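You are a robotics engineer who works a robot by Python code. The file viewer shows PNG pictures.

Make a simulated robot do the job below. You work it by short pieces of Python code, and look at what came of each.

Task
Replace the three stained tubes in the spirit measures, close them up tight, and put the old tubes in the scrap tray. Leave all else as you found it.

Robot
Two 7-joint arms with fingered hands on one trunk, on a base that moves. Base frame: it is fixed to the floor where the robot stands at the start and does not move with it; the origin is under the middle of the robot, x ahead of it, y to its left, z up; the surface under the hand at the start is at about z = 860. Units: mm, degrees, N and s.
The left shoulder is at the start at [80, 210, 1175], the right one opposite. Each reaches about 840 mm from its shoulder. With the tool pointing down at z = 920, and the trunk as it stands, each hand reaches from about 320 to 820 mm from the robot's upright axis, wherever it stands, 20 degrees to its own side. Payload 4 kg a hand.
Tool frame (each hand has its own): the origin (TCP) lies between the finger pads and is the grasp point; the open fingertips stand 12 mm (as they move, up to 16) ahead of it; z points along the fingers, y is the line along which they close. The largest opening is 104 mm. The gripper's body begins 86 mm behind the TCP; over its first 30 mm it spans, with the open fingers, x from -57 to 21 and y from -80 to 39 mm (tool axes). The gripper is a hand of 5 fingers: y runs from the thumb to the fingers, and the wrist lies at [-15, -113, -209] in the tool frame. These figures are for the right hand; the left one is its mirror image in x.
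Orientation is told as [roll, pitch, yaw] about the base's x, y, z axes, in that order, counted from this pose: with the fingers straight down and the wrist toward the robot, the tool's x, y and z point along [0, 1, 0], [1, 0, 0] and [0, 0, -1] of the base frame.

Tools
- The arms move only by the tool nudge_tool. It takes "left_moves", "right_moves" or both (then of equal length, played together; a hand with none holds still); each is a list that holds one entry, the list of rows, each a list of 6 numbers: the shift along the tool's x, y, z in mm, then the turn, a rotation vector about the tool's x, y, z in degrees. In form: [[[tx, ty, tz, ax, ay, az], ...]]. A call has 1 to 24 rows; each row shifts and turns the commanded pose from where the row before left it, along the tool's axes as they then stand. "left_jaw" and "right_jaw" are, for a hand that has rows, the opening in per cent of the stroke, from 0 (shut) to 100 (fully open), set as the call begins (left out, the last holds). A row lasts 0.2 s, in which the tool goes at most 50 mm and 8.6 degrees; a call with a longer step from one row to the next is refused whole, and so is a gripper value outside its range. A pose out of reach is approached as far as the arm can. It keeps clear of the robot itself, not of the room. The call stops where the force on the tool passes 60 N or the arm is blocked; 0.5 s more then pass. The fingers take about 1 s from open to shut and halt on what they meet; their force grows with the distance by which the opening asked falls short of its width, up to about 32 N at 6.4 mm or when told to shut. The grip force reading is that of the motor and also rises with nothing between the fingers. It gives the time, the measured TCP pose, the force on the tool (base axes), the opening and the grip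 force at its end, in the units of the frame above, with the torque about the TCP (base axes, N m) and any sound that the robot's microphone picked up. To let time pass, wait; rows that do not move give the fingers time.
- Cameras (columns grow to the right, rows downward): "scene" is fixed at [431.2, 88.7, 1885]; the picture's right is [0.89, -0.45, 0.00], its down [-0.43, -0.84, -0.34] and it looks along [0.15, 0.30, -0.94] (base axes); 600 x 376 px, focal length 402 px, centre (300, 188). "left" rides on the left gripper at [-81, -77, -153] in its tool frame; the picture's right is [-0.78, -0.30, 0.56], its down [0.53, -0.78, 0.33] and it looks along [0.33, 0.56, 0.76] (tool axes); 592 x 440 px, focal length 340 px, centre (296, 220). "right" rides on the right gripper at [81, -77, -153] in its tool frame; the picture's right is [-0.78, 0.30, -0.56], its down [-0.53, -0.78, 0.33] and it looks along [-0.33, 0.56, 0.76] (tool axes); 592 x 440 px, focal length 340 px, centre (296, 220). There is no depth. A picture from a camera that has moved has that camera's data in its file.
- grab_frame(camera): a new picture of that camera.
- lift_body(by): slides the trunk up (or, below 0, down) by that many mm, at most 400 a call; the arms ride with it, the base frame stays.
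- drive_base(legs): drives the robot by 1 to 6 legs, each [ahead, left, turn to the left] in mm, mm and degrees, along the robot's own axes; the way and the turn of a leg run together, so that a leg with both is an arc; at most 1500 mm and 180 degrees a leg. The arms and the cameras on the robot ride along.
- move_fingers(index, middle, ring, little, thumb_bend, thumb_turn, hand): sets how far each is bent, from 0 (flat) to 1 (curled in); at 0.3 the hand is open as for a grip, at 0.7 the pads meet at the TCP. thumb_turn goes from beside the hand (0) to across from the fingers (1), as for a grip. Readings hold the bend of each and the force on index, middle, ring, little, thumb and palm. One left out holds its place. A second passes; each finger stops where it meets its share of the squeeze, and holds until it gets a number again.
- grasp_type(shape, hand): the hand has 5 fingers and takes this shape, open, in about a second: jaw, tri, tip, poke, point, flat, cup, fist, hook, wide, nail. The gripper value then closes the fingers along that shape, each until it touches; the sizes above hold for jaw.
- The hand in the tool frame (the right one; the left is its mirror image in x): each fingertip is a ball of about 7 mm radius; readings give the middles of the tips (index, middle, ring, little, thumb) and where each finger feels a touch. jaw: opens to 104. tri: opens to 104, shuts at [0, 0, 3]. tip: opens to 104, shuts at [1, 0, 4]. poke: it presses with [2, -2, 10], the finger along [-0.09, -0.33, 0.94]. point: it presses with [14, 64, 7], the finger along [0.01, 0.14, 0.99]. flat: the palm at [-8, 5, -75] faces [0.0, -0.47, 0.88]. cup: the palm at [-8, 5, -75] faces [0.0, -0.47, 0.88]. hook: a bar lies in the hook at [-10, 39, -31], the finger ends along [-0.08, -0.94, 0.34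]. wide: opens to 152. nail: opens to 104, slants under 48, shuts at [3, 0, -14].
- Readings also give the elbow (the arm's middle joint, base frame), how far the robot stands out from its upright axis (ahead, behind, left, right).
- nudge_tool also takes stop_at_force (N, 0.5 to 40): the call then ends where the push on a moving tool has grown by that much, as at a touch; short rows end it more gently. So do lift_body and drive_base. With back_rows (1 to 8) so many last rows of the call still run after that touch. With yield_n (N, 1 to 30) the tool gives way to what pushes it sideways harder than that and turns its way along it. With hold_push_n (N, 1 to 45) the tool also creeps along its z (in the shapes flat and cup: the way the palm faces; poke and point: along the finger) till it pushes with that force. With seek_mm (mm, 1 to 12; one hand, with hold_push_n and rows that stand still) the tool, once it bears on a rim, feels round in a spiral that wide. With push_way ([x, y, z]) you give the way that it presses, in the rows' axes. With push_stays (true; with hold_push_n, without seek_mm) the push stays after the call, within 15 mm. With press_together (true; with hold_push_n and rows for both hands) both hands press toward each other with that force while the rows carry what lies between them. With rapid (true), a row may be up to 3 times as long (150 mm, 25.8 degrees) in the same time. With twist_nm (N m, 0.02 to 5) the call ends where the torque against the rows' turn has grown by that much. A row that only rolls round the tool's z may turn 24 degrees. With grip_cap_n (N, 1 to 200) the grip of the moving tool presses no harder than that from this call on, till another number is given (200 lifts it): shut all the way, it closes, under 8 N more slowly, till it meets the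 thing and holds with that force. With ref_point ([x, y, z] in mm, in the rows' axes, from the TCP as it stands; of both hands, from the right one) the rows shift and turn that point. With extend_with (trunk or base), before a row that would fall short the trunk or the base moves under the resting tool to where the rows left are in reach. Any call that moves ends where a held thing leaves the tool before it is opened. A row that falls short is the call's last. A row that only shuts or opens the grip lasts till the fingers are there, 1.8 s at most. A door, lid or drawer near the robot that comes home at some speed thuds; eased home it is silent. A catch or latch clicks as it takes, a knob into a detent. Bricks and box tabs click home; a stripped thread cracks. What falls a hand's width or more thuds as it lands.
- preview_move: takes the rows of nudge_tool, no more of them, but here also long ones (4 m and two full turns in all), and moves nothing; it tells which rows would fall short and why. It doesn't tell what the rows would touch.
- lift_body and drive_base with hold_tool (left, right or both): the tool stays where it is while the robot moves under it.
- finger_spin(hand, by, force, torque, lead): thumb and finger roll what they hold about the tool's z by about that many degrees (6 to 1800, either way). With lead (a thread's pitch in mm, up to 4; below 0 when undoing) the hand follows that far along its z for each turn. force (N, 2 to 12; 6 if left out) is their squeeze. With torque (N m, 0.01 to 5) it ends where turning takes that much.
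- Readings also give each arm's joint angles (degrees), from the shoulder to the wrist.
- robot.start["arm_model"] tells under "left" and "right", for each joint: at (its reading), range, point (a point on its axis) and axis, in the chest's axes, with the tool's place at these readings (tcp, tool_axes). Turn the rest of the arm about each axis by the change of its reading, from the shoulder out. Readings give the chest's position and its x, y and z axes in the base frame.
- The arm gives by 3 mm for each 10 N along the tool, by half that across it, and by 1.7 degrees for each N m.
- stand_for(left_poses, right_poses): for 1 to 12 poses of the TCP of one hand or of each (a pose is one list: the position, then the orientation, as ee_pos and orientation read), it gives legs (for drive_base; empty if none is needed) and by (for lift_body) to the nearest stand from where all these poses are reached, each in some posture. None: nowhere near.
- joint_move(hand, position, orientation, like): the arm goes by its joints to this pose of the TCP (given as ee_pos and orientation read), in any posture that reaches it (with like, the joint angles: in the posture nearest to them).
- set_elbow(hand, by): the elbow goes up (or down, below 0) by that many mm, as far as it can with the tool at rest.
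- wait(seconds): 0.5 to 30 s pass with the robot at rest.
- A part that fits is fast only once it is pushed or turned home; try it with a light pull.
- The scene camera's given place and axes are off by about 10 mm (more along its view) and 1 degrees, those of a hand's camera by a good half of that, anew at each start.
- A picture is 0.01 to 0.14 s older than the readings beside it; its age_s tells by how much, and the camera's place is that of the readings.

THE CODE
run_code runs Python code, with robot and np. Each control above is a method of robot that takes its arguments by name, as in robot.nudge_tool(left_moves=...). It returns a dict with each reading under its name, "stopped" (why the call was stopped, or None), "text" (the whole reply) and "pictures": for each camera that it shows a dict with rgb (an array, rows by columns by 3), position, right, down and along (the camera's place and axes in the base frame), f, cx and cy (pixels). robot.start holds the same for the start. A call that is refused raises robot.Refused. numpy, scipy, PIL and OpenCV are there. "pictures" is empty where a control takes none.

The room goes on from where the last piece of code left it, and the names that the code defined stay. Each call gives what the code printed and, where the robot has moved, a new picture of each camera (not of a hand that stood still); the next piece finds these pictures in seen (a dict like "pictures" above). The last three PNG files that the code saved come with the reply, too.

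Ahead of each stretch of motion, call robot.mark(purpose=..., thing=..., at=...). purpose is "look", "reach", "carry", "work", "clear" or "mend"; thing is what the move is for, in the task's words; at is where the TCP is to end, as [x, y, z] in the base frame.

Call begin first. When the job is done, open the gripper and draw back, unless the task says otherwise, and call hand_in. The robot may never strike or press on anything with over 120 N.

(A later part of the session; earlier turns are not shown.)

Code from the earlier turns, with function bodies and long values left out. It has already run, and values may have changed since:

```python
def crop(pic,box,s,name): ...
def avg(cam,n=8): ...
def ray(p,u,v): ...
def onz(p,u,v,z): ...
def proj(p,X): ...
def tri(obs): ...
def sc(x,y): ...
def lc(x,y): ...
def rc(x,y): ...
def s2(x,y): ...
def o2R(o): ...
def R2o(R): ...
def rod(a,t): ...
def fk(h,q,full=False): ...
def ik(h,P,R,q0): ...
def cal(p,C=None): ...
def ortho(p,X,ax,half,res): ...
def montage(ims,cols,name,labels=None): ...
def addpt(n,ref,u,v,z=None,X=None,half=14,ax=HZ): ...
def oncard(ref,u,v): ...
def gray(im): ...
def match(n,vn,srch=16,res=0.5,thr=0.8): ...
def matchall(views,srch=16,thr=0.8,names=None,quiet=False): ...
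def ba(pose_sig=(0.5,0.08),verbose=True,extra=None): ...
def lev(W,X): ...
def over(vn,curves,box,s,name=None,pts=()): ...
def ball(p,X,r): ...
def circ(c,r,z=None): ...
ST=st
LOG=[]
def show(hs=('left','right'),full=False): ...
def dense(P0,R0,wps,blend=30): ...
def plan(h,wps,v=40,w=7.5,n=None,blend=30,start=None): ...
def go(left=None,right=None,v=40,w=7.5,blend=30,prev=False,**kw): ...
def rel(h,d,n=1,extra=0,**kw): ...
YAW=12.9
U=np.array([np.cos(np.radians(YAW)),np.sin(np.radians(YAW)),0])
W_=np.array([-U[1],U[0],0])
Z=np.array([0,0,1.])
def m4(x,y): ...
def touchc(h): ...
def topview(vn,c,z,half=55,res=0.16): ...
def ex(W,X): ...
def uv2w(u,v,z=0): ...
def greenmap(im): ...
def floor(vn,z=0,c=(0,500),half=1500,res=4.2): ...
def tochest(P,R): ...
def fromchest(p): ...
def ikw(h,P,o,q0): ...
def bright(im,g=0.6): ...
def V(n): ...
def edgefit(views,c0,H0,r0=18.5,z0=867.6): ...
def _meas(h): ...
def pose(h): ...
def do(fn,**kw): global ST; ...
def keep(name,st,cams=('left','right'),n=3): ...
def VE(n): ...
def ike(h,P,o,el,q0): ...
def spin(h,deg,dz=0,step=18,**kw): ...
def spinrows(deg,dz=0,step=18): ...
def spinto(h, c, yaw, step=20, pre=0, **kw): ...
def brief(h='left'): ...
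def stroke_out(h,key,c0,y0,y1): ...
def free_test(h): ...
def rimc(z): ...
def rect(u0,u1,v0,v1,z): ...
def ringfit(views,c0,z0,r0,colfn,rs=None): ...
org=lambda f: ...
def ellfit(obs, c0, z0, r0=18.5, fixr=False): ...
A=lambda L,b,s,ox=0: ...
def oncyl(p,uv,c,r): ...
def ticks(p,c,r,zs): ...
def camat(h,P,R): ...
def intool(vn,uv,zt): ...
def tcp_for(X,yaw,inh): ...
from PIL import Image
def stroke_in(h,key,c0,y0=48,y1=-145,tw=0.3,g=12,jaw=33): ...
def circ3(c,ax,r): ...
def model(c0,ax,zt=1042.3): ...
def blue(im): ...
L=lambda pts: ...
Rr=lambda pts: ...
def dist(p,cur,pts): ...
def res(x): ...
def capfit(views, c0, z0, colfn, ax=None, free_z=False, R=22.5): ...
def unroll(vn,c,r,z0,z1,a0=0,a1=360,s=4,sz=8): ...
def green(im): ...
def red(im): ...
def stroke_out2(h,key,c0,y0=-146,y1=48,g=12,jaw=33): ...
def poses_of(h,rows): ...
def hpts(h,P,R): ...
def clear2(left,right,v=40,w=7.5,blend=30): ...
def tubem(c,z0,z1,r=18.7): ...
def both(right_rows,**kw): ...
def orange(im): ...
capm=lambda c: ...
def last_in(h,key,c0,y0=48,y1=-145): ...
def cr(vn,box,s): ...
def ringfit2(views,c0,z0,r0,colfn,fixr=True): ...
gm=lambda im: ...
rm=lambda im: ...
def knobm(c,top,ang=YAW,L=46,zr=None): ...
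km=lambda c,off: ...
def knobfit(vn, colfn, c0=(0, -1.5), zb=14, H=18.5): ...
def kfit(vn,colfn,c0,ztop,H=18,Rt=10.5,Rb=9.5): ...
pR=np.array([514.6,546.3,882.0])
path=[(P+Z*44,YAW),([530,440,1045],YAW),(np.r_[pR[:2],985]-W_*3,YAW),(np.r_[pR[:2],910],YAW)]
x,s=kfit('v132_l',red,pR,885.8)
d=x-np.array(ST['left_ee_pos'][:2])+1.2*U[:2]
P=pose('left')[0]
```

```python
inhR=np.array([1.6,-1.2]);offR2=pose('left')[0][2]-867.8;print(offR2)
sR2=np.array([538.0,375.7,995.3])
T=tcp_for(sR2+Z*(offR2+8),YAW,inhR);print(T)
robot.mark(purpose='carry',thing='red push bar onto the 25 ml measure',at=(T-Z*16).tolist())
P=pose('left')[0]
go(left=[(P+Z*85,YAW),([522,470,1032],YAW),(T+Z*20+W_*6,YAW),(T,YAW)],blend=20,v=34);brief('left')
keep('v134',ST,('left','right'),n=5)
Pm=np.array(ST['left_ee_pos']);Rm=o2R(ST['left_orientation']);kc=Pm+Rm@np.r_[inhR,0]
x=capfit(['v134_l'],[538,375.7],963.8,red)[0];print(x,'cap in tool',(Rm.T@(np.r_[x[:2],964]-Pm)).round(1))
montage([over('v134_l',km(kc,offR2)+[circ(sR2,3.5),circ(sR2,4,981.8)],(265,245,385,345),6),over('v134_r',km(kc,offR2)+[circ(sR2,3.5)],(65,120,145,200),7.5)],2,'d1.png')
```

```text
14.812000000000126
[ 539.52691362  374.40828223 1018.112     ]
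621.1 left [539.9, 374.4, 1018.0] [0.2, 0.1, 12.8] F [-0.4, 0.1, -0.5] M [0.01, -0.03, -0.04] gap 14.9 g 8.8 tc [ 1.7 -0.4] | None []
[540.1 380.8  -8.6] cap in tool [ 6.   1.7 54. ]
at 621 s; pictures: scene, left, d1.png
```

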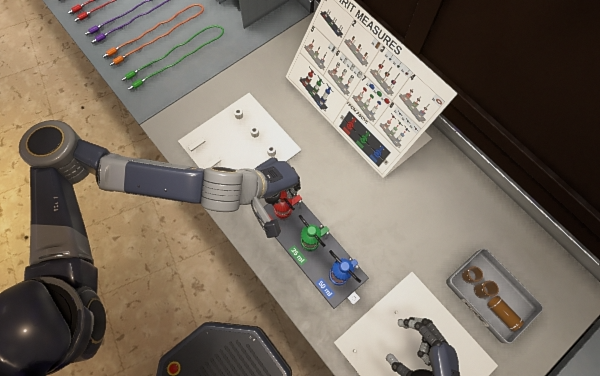

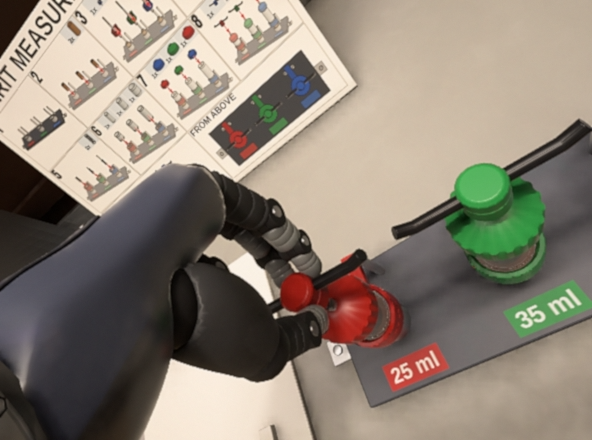

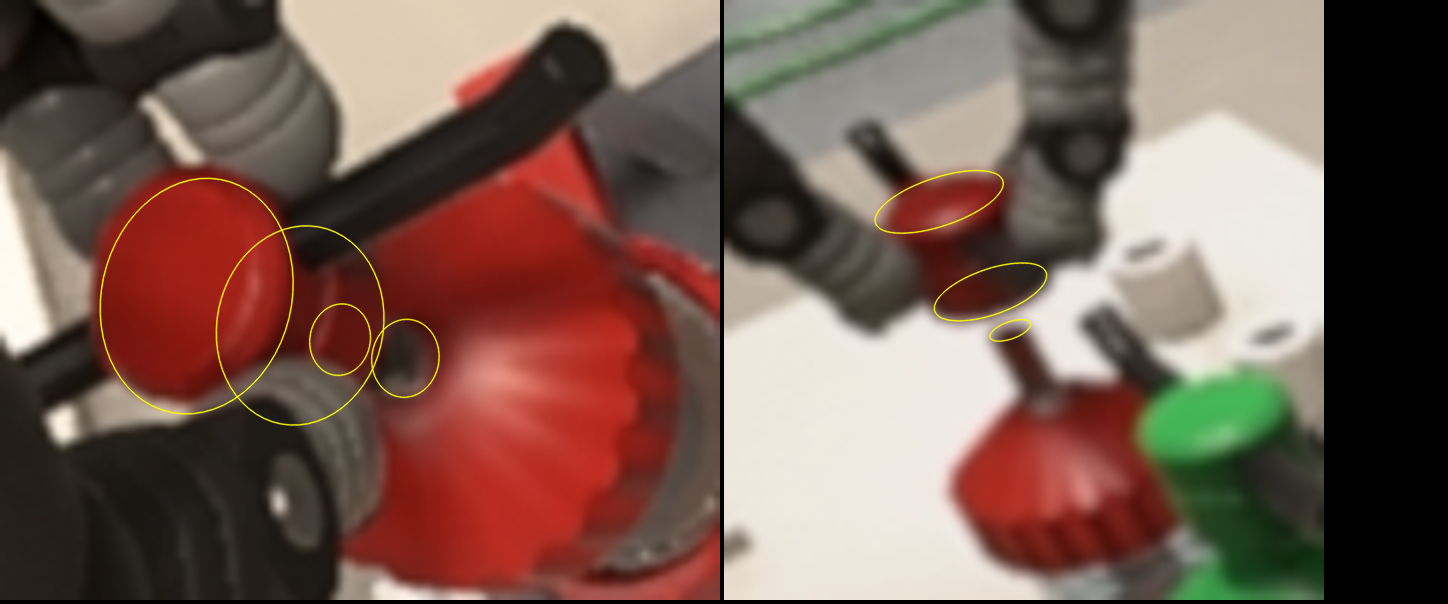

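```python
rows=[[0.3,-0.3,4,0,0,0]]+[[0,0,3,0,0,0]]*6
do('nudge_tool',left_moves=[rows],stop_at_force=3);brief('left')
keep('v135',ST,('left','right'),n=4)
montage([cr('v135_l',(265,245,385,345),6),cr('v135_r',(70,130,150,210),7.5)],2,'e1.png')
```

```text
623.1 left [540.7, 375.4, 1000.9] [0.2, 0.1, 12.7] F [0.5, -0.6, -0.5] M [-0.02, 0.01, -0.02] gap 14.8 g 9.2 tc [ 2.4 -0.4] | stopped in row 7 (left hand): the force on the tool changed by as much as w ['heard: snap']
at 623 s; pictures: scene, left, e1.png
```

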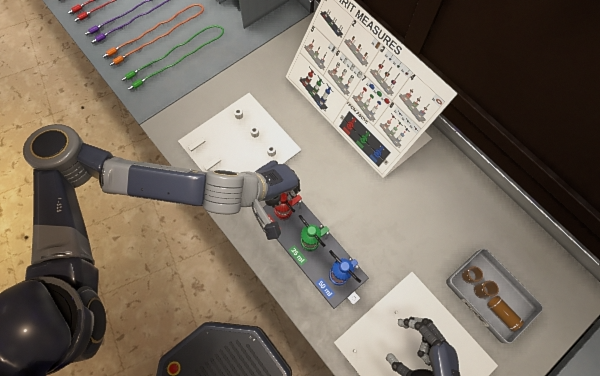

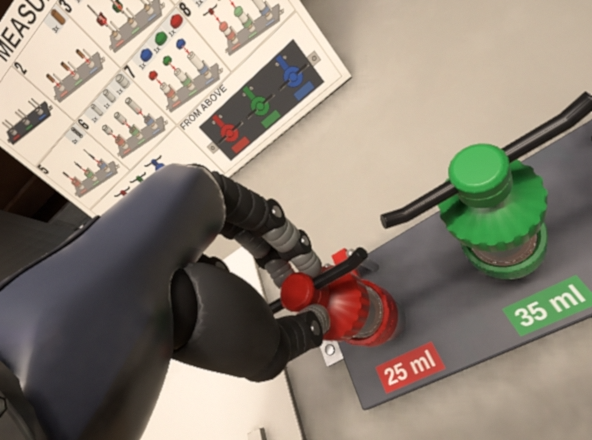

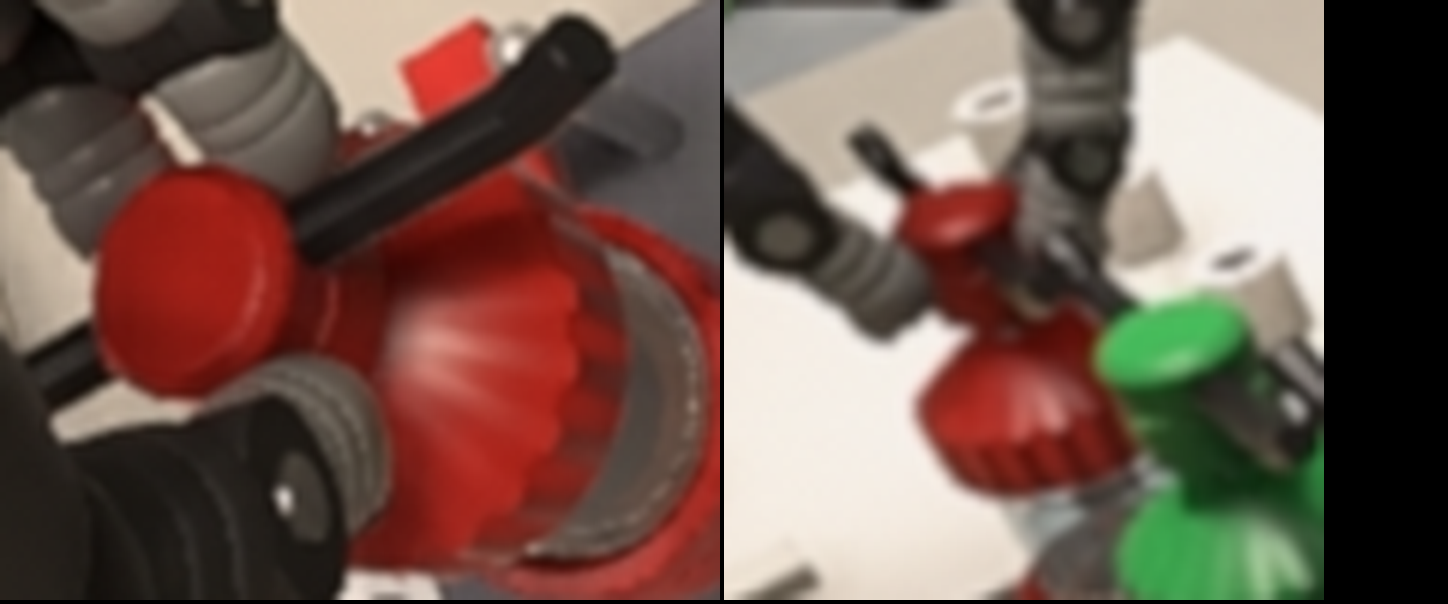

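```python
robot.mark(purpose='work',thing='red push bar: press home and check',at=[540,375,1000])
do('nudge_tool',left_moves=[[[0,0,1.5,0,0,0]]*4],stop_at_force=7,grip_cap_n=13);brief('left')
keep('v136',ST,('left','right'),n=4)
rel('left',[0,0,4.5],n=3,stop_at_force=5);brief('left')
keep('v137',ST,('left','right'),n=4)
montage([cr('v136_r',(70,135,160,245),6),cr('v137_r',(70,135,160,245),6)],2,'f1.png')
```

```text
624.5 left [540.8, 375.0, 1000.4] [0.2, 0.0, 12.7] F [-0.2, -0.3, 2.7] M [-0.01, -0.01, 0.06] gap 14.6 g 14.0 tc [ 1.4 -0.7] | stopped in row 4 (left hand): the force on the tool changed by as much as w []
625.4 left [539.2, 375.2, 1002.0] [0.2, 0.1, 12.7] F [-0.3, -0.2, -1.7] M [-0.01, -0.03, 0.02] gap 14.7 g 12.9 tc [ 1.4 -0.7] | None []
at 625 s; pictures: scene, f1.png
```

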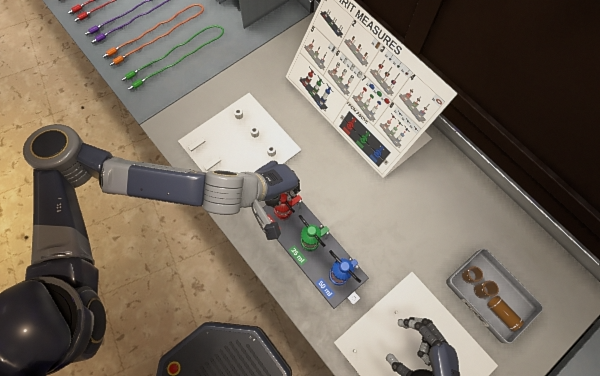

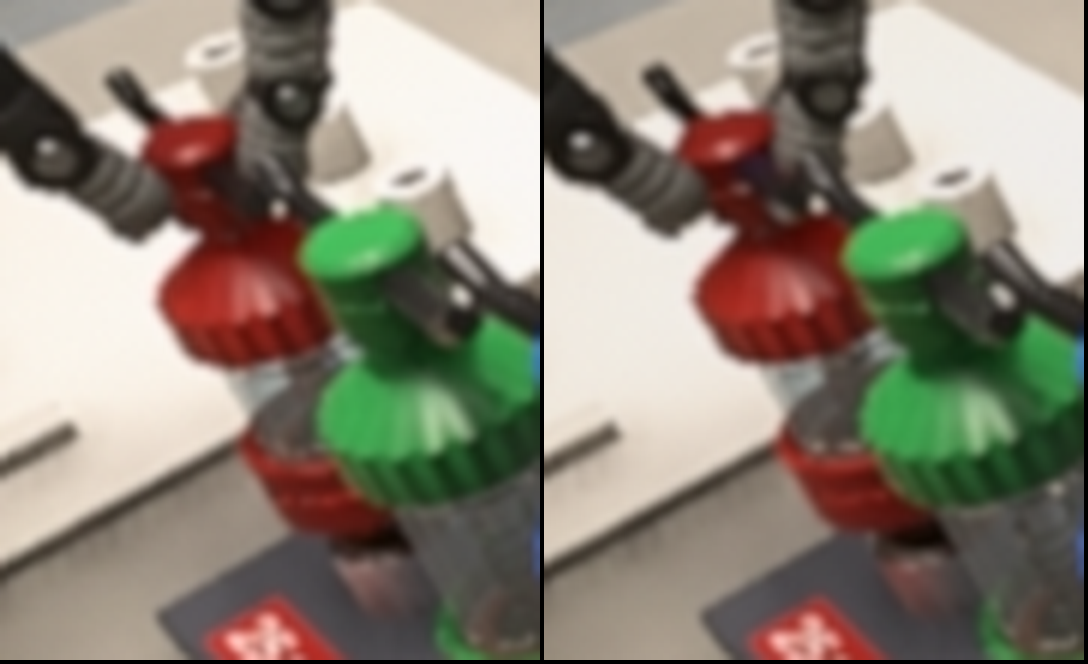

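```python
rel('left',[0,0,-5],n=3,stop_at_force=4);brief('left')
LE=uv2w(610,400,1100)
robot.mark(purpose='clear',thing='red push bar',at=LE.tolist())
do('nudge_tool',left_moves=[[[0]*6]],left_jaw=45);brief('left')
P=pose('left')[0]
go(left=[(P+Z*55,YAW),(LE,-20)],blend=20,v=34);brief('left');show()
keep('v138',ST,('left','right','scene'),n=5)
K=knobm([538,375.4],1004.8,zr=1000.5)+knobm([561.5,273.8],1019.3,zr=1015)+knobm([585,171.5],1042.3,zr=1038)
Image.fromarray(over('v138_r',K,(50,110,310,370),4)).save('g1.png')
Image.fromarray(over('v138_l',K,(330,0,592,262),4)).save('h1.png')
Image.fromarray(cr('v138_s',(160,70,560,376),3)).save('i1.png')
```

```text
626.5 left [539.0, 375.2, 999.9] [0.2, 0.0, 12.7] F [-0.7, 0.2, 3.3] M [-0.02, 0.02, 0.02] gap 13.5 g 13.2 tc [ 0.8 -0.9] | None []
628.2 left [538.6, 375.5, 998.7] [0.2, 0.1, 12.7] F [1.2, 0.6, -1.1] M [-0.01, -0.01, -0.01] gap 46.8 g 0.2 tc [-0.1 -0.6] | None []
630.2 left [505.7, 525.3, 1099.9] [-0.4, -0.3, -19.6] F [-0.4, -0.1, 0.9] M [-0.03, -0.01, 0.0] gap 46.8 g 0.0 tc [-0.1 -0.6] | None []
t 630.2 stopped: None
  left [505.7, 525.3, 1099.9] [-0.4, -0.3, -19.6] F [-0.4, -0.1, 0.9] M [-0.03, -0.01, 0.0] gap 46.8 grip 0.0 [0.1, 0.0, 0.0, 0.1, 0.0, 0.0]
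  right [604.1, -0.4, 1057.2] [45.0, -10.4, 38.1] F [0.7, -0.8, 0.1] M [0.0, 0.02, -0.01] gap 51.8 grip 0.2 [0.0, 0.0, 0.0, 0.1, 0.0, 0.0]
   > left joints allow a turn about the tool's z of: [80.0, -80.0]
at 630 s; pictures: scene, left, g1.png, h1.png, i1.png
```

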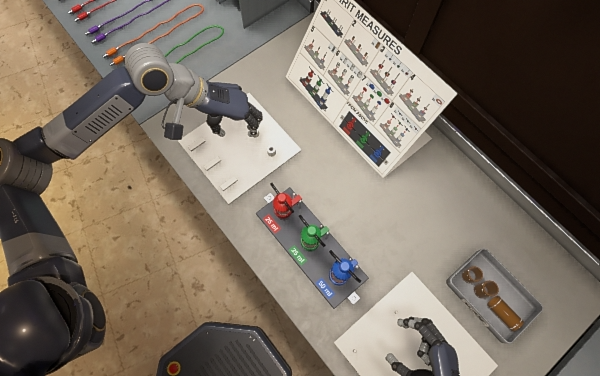

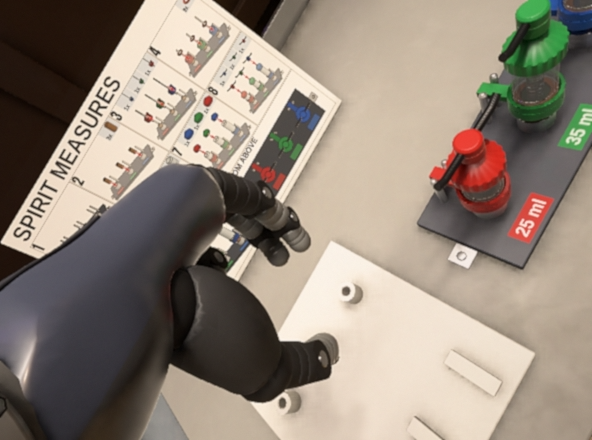

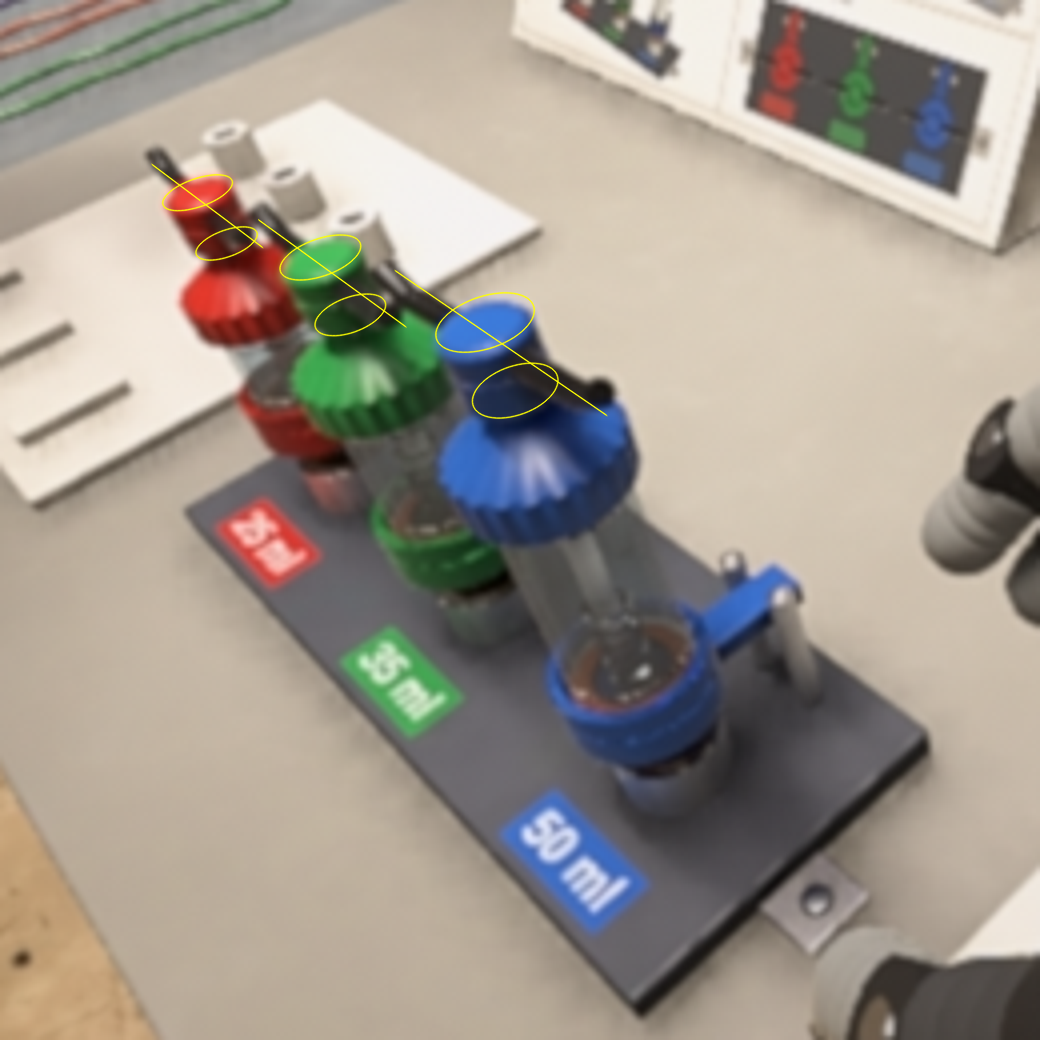

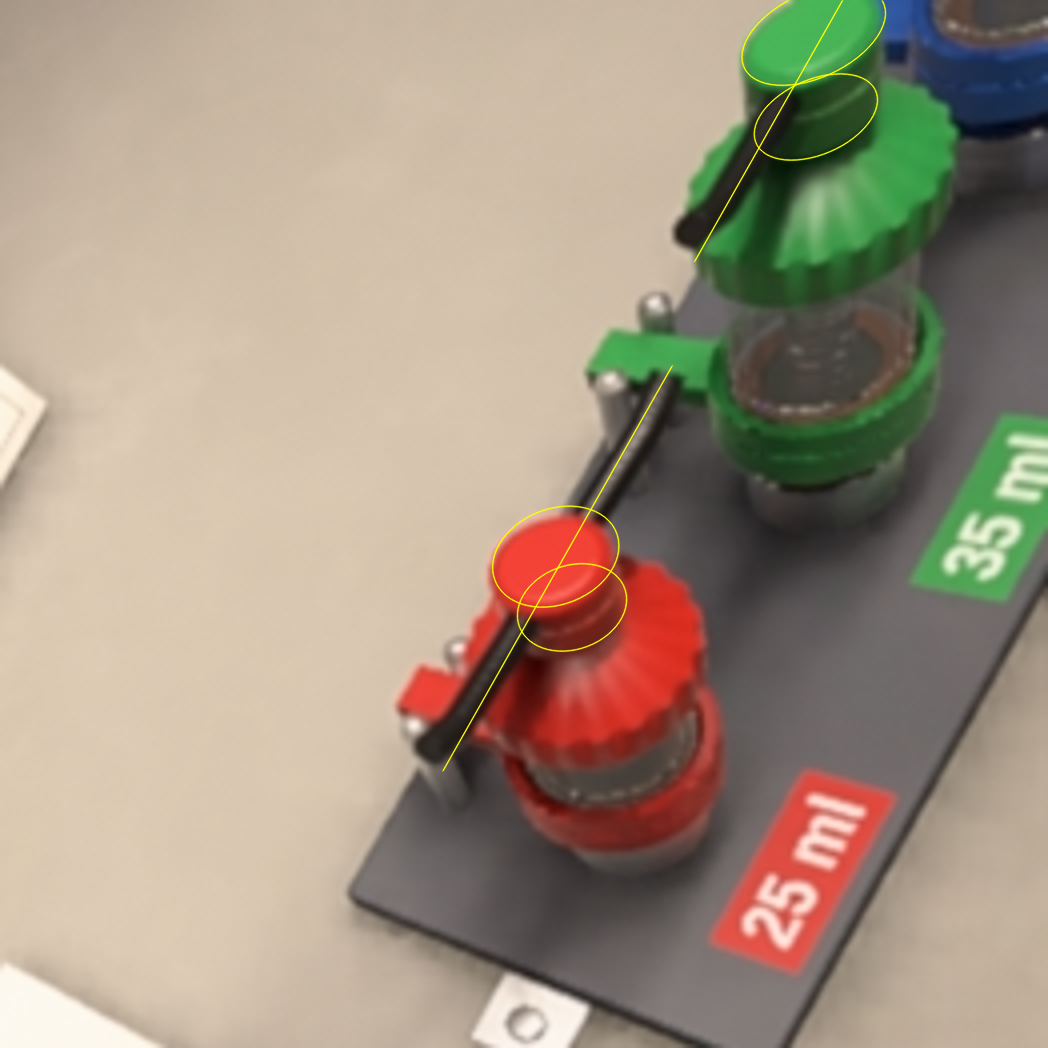

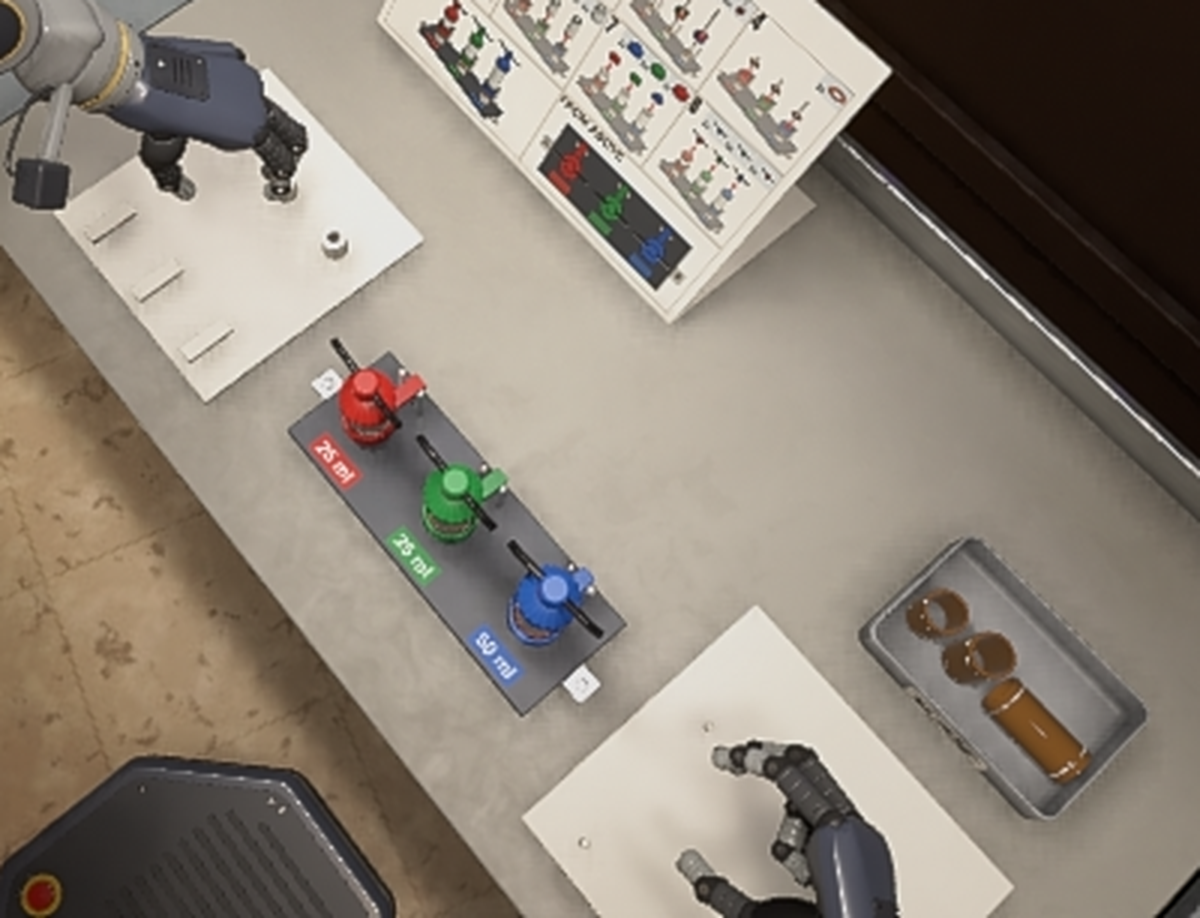

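```python
s0=robot.start['pictures']['scene']['rgb'];s1=OLD['v138_s']['rgb']
up=lambda a:np.array(Image.fromarray(a).resize((1200,752),Image.LANCZOS))
montage([up(s0),up(s1)],1,'j1.png')
print([ (st['time'],l) for fn,kw,st in LOG for l in st['text'].split('\n') if l.startswith('heard')])
```

```text
[(15.0, 'heard: pop'), (34.6, 'heard: pop'), (35.8, 'heard: thud'), (107.9, 'heard: pop'), (586.7, 'heard: snap'), (606.2, 'heard: snap'), (623.1, 'heard: snap')]
at 630 s; pictures: j1.png
```

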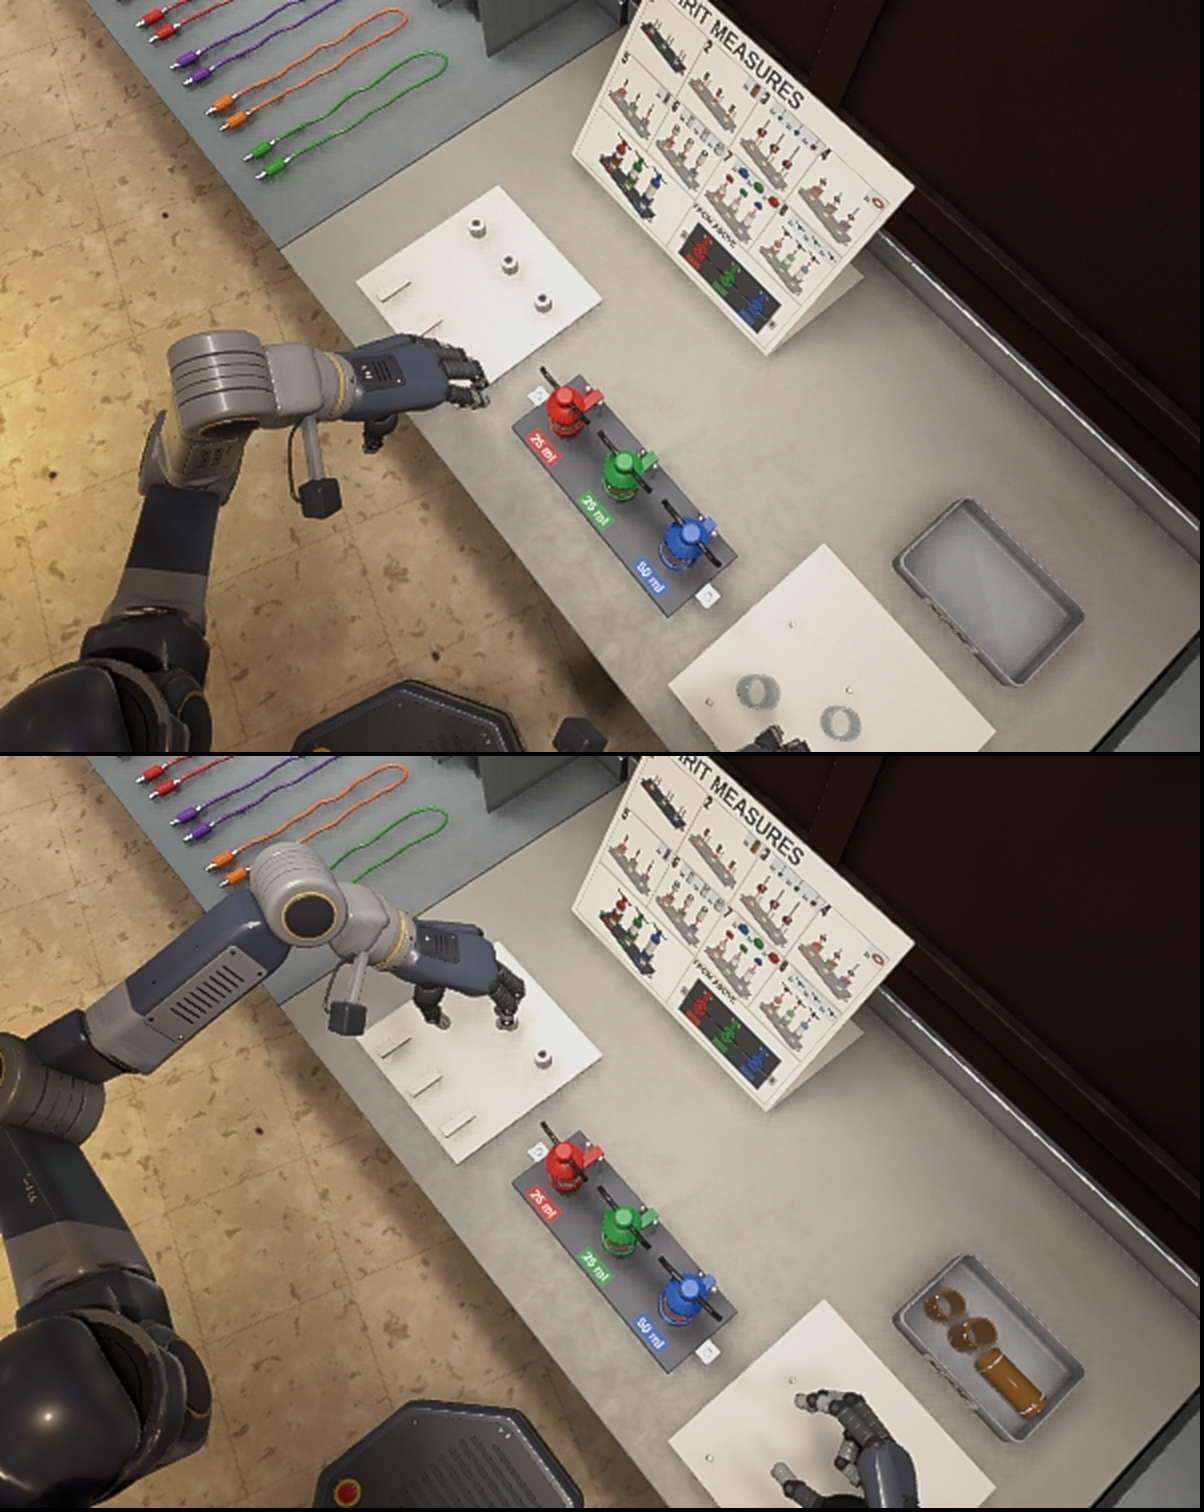

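Request:
hand_in()

```text
Handed in.
```

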